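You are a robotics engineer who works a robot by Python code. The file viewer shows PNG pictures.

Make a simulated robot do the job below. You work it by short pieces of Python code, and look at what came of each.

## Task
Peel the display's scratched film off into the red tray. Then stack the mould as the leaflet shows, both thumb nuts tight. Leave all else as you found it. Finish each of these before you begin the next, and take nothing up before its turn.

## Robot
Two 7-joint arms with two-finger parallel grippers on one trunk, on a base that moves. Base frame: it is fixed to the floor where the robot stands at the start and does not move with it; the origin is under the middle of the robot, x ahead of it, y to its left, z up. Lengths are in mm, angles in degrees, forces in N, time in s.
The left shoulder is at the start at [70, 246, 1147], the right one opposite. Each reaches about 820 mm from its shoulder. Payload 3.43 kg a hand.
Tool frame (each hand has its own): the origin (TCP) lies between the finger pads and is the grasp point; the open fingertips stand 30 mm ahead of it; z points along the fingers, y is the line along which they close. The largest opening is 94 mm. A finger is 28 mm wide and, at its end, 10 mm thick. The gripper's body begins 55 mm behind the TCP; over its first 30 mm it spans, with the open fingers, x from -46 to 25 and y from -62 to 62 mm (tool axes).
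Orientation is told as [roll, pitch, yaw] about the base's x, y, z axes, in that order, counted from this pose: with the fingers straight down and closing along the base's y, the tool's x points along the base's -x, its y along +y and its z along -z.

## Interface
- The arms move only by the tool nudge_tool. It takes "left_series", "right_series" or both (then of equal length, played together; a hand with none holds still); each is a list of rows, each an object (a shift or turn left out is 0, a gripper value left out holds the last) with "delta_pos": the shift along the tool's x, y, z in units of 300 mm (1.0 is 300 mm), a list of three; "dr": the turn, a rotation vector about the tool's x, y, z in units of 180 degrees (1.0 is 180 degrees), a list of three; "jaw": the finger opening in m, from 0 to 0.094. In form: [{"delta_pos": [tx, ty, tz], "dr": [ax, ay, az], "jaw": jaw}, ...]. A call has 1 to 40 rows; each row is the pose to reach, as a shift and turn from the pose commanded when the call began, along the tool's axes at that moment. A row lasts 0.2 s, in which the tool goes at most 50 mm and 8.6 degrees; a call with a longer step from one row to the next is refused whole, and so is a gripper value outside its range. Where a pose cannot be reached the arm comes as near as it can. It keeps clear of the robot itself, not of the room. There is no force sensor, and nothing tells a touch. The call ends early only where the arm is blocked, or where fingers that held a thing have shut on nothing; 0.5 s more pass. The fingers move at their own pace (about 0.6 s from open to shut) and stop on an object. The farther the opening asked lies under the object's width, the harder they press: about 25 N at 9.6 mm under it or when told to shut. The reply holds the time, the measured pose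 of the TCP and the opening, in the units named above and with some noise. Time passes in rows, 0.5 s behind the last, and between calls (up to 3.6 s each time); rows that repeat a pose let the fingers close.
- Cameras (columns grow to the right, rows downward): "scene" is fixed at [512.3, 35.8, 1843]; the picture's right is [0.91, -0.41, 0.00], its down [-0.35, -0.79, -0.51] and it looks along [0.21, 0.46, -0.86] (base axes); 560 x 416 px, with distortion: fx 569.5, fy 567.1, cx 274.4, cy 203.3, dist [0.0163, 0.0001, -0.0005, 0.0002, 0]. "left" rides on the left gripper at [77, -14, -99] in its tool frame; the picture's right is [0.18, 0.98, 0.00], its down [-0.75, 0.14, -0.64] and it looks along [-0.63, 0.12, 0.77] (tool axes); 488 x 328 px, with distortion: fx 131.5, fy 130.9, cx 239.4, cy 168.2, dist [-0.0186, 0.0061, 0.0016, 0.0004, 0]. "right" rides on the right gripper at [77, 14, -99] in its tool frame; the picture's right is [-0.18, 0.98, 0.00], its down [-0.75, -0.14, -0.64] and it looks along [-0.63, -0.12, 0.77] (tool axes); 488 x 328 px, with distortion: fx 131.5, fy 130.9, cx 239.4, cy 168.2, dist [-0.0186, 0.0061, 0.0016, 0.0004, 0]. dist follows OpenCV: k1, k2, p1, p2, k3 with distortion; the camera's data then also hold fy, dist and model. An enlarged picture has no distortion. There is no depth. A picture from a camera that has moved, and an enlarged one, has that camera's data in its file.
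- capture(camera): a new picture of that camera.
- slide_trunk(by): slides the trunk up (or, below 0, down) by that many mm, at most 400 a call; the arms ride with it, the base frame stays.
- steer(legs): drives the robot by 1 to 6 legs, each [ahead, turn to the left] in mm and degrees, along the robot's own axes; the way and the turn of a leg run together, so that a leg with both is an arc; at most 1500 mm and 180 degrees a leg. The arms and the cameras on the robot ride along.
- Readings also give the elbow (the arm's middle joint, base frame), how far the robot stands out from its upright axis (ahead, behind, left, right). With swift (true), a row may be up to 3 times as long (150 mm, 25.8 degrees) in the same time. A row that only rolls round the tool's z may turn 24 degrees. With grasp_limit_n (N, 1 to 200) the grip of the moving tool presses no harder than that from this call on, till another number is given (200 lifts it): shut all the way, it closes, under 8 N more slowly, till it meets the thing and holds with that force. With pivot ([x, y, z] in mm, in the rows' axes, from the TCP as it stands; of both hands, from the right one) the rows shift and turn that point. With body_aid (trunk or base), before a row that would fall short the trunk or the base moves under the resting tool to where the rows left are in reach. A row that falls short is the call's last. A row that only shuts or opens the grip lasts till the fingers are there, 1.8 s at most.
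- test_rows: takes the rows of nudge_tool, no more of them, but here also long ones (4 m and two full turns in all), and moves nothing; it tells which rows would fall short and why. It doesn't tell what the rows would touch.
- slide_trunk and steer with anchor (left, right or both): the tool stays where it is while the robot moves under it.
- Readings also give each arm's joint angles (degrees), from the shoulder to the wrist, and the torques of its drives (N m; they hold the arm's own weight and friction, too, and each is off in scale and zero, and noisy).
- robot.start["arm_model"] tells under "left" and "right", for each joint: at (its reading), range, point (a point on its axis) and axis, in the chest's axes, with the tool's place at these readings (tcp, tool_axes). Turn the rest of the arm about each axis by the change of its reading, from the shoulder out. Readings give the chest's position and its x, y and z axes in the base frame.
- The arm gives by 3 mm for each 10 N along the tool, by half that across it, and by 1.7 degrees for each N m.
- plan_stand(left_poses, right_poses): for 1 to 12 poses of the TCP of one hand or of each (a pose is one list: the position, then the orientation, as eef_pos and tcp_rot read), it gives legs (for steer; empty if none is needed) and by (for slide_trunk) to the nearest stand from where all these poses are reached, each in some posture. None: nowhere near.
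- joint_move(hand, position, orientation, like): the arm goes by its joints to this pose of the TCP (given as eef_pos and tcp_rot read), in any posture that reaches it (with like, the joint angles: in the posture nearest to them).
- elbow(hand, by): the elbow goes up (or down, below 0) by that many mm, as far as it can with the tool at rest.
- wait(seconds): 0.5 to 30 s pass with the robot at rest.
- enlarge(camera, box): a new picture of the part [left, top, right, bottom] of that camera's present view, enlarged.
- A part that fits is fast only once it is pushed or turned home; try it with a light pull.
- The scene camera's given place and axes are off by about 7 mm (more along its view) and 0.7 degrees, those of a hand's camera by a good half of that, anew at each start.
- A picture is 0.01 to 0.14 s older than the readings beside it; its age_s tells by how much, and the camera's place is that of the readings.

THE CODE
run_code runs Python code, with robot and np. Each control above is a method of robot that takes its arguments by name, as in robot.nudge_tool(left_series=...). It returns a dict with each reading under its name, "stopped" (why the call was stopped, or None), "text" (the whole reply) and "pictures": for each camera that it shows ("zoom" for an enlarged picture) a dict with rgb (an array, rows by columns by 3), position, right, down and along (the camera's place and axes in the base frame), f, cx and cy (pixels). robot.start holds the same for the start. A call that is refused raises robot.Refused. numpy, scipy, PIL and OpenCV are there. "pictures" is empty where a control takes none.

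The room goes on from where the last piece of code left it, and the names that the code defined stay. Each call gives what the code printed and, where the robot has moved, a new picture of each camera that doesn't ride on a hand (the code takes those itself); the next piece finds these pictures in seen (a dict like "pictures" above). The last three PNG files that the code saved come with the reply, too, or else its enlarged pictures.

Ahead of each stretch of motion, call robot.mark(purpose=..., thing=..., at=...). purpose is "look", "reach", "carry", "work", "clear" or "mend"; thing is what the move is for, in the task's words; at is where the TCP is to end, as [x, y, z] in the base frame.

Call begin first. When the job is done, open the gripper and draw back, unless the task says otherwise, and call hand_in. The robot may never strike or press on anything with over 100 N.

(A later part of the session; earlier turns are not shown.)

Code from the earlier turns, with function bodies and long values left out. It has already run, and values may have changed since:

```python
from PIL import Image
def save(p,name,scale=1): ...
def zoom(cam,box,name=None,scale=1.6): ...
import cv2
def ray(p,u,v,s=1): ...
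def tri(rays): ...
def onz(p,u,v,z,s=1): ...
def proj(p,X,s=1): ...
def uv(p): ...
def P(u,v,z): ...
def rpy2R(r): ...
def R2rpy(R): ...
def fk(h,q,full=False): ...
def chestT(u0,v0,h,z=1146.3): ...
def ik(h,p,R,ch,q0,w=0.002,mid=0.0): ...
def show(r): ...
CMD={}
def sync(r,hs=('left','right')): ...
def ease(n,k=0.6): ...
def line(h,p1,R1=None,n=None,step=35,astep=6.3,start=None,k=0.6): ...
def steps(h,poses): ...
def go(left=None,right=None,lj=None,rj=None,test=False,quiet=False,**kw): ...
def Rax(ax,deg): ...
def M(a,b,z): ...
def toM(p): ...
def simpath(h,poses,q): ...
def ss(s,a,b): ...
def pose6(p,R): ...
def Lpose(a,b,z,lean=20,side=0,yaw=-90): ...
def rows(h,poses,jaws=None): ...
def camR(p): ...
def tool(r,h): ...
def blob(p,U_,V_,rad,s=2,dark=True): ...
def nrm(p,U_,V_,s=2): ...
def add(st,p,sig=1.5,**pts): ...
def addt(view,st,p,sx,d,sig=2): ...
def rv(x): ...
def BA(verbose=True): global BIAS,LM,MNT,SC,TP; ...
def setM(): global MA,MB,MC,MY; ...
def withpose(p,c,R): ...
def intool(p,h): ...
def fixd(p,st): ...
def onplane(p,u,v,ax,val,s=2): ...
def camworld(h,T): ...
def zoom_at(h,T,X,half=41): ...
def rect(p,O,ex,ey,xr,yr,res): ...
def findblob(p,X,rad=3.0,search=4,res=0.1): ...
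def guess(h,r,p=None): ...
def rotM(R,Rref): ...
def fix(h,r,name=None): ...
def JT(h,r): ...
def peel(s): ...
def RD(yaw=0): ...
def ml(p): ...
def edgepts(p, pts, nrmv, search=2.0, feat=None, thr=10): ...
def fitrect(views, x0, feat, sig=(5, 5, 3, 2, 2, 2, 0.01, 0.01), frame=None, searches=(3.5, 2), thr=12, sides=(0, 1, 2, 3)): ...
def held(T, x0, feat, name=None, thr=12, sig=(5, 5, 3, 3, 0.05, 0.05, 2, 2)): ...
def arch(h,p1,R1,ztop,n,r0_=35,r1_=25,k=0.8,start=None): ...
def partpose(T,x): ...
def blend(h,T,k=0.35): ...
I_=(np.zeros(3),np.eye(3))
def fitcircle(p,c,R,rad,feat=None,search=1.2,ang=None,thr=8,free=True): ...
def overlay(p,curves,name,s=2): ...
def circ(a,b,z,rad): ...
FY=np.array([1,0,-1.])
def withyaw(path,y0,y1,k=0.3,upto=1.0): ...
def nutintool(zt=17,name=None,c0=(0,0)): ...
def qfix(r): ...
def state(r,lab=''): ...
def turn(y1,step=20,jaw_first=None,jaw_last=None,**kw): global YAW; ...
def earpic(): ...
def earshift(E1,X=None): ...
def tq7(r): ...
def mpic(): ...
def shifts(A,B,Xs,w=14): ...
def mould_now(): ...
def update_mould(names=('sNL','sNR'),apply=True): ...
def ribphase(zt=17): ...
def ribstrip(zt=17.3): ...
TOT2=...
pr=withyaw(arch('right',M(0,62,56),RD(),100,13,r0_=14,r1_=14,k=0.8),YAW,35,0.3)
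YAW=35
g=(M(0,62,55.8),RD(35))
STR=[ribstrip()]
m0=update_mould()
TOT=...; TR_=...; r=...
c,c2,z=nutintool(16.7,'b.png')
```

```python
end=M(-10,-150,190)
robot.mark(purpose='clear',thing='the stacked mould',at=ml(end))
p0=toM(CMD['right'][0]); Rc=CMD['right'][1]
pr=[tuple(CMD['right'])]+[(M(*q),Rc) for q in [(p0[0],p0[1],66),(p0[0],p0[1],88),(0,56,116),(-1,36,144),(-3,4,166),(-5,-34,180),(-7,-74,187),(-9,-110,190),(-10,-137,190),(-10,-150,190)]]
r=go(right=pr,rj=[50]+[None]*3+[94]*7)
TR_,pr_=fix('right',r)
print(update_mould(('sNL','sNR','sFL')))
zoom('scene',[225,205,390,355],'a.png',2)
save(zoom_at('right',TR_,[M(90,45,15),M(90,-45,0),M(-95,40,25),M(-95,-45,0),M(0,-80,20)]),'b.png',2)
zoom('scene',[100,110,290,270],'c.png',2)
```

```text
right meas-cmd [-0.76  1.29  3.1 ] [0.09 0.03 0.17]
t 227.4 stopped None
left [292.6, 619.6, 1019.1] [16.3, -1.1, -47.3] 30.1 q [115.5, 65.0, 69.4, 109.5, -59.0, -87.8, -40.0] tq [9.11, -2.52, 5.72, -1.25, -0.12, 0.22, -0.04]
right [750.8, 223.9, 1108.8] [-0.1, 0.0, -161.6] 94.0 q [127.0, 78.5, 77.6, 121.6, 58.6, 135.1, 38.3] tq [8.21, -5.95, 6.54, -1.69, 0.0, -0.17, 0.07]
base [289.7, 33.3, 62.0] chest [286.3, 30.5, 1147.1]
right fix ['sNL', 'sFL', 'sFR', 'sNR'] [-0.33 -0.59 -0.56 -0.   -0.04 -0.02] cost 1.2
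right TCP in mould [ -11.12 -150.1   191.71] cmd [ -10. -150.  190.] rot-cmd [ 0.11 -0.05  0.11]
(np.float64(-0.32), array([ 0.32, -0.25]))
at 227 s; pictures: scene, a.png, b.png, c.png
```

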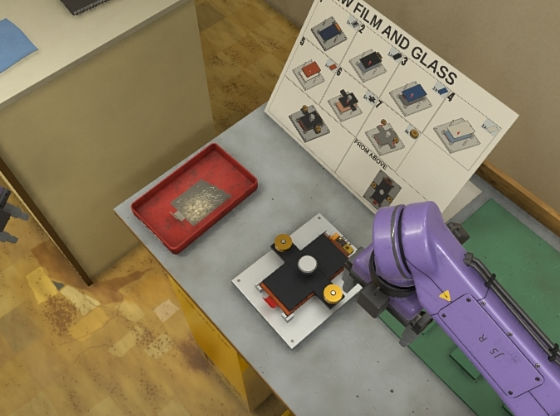

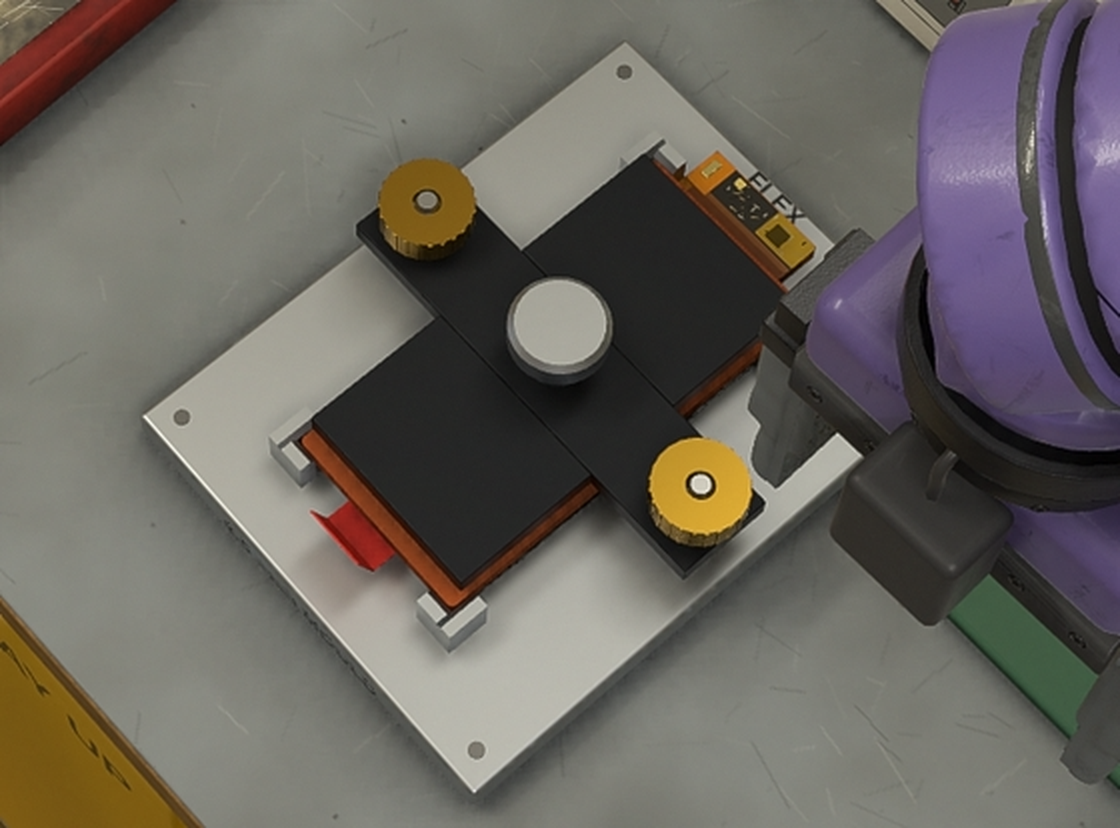

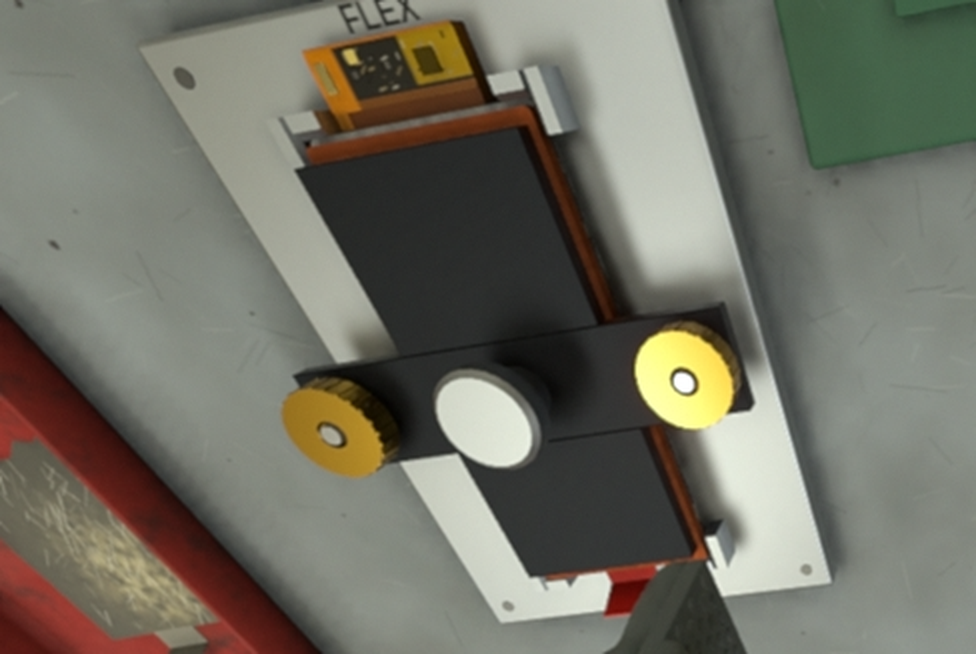

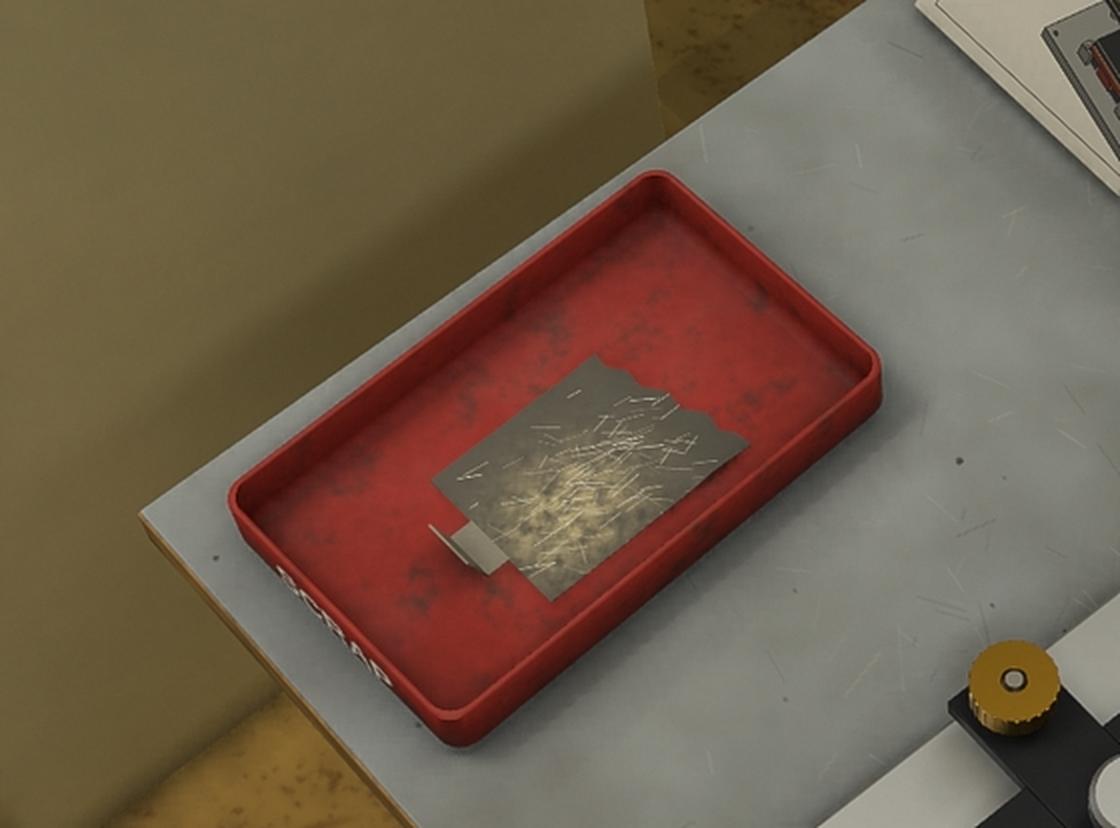

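Request:
hand_in()

```text
Handed in.
```

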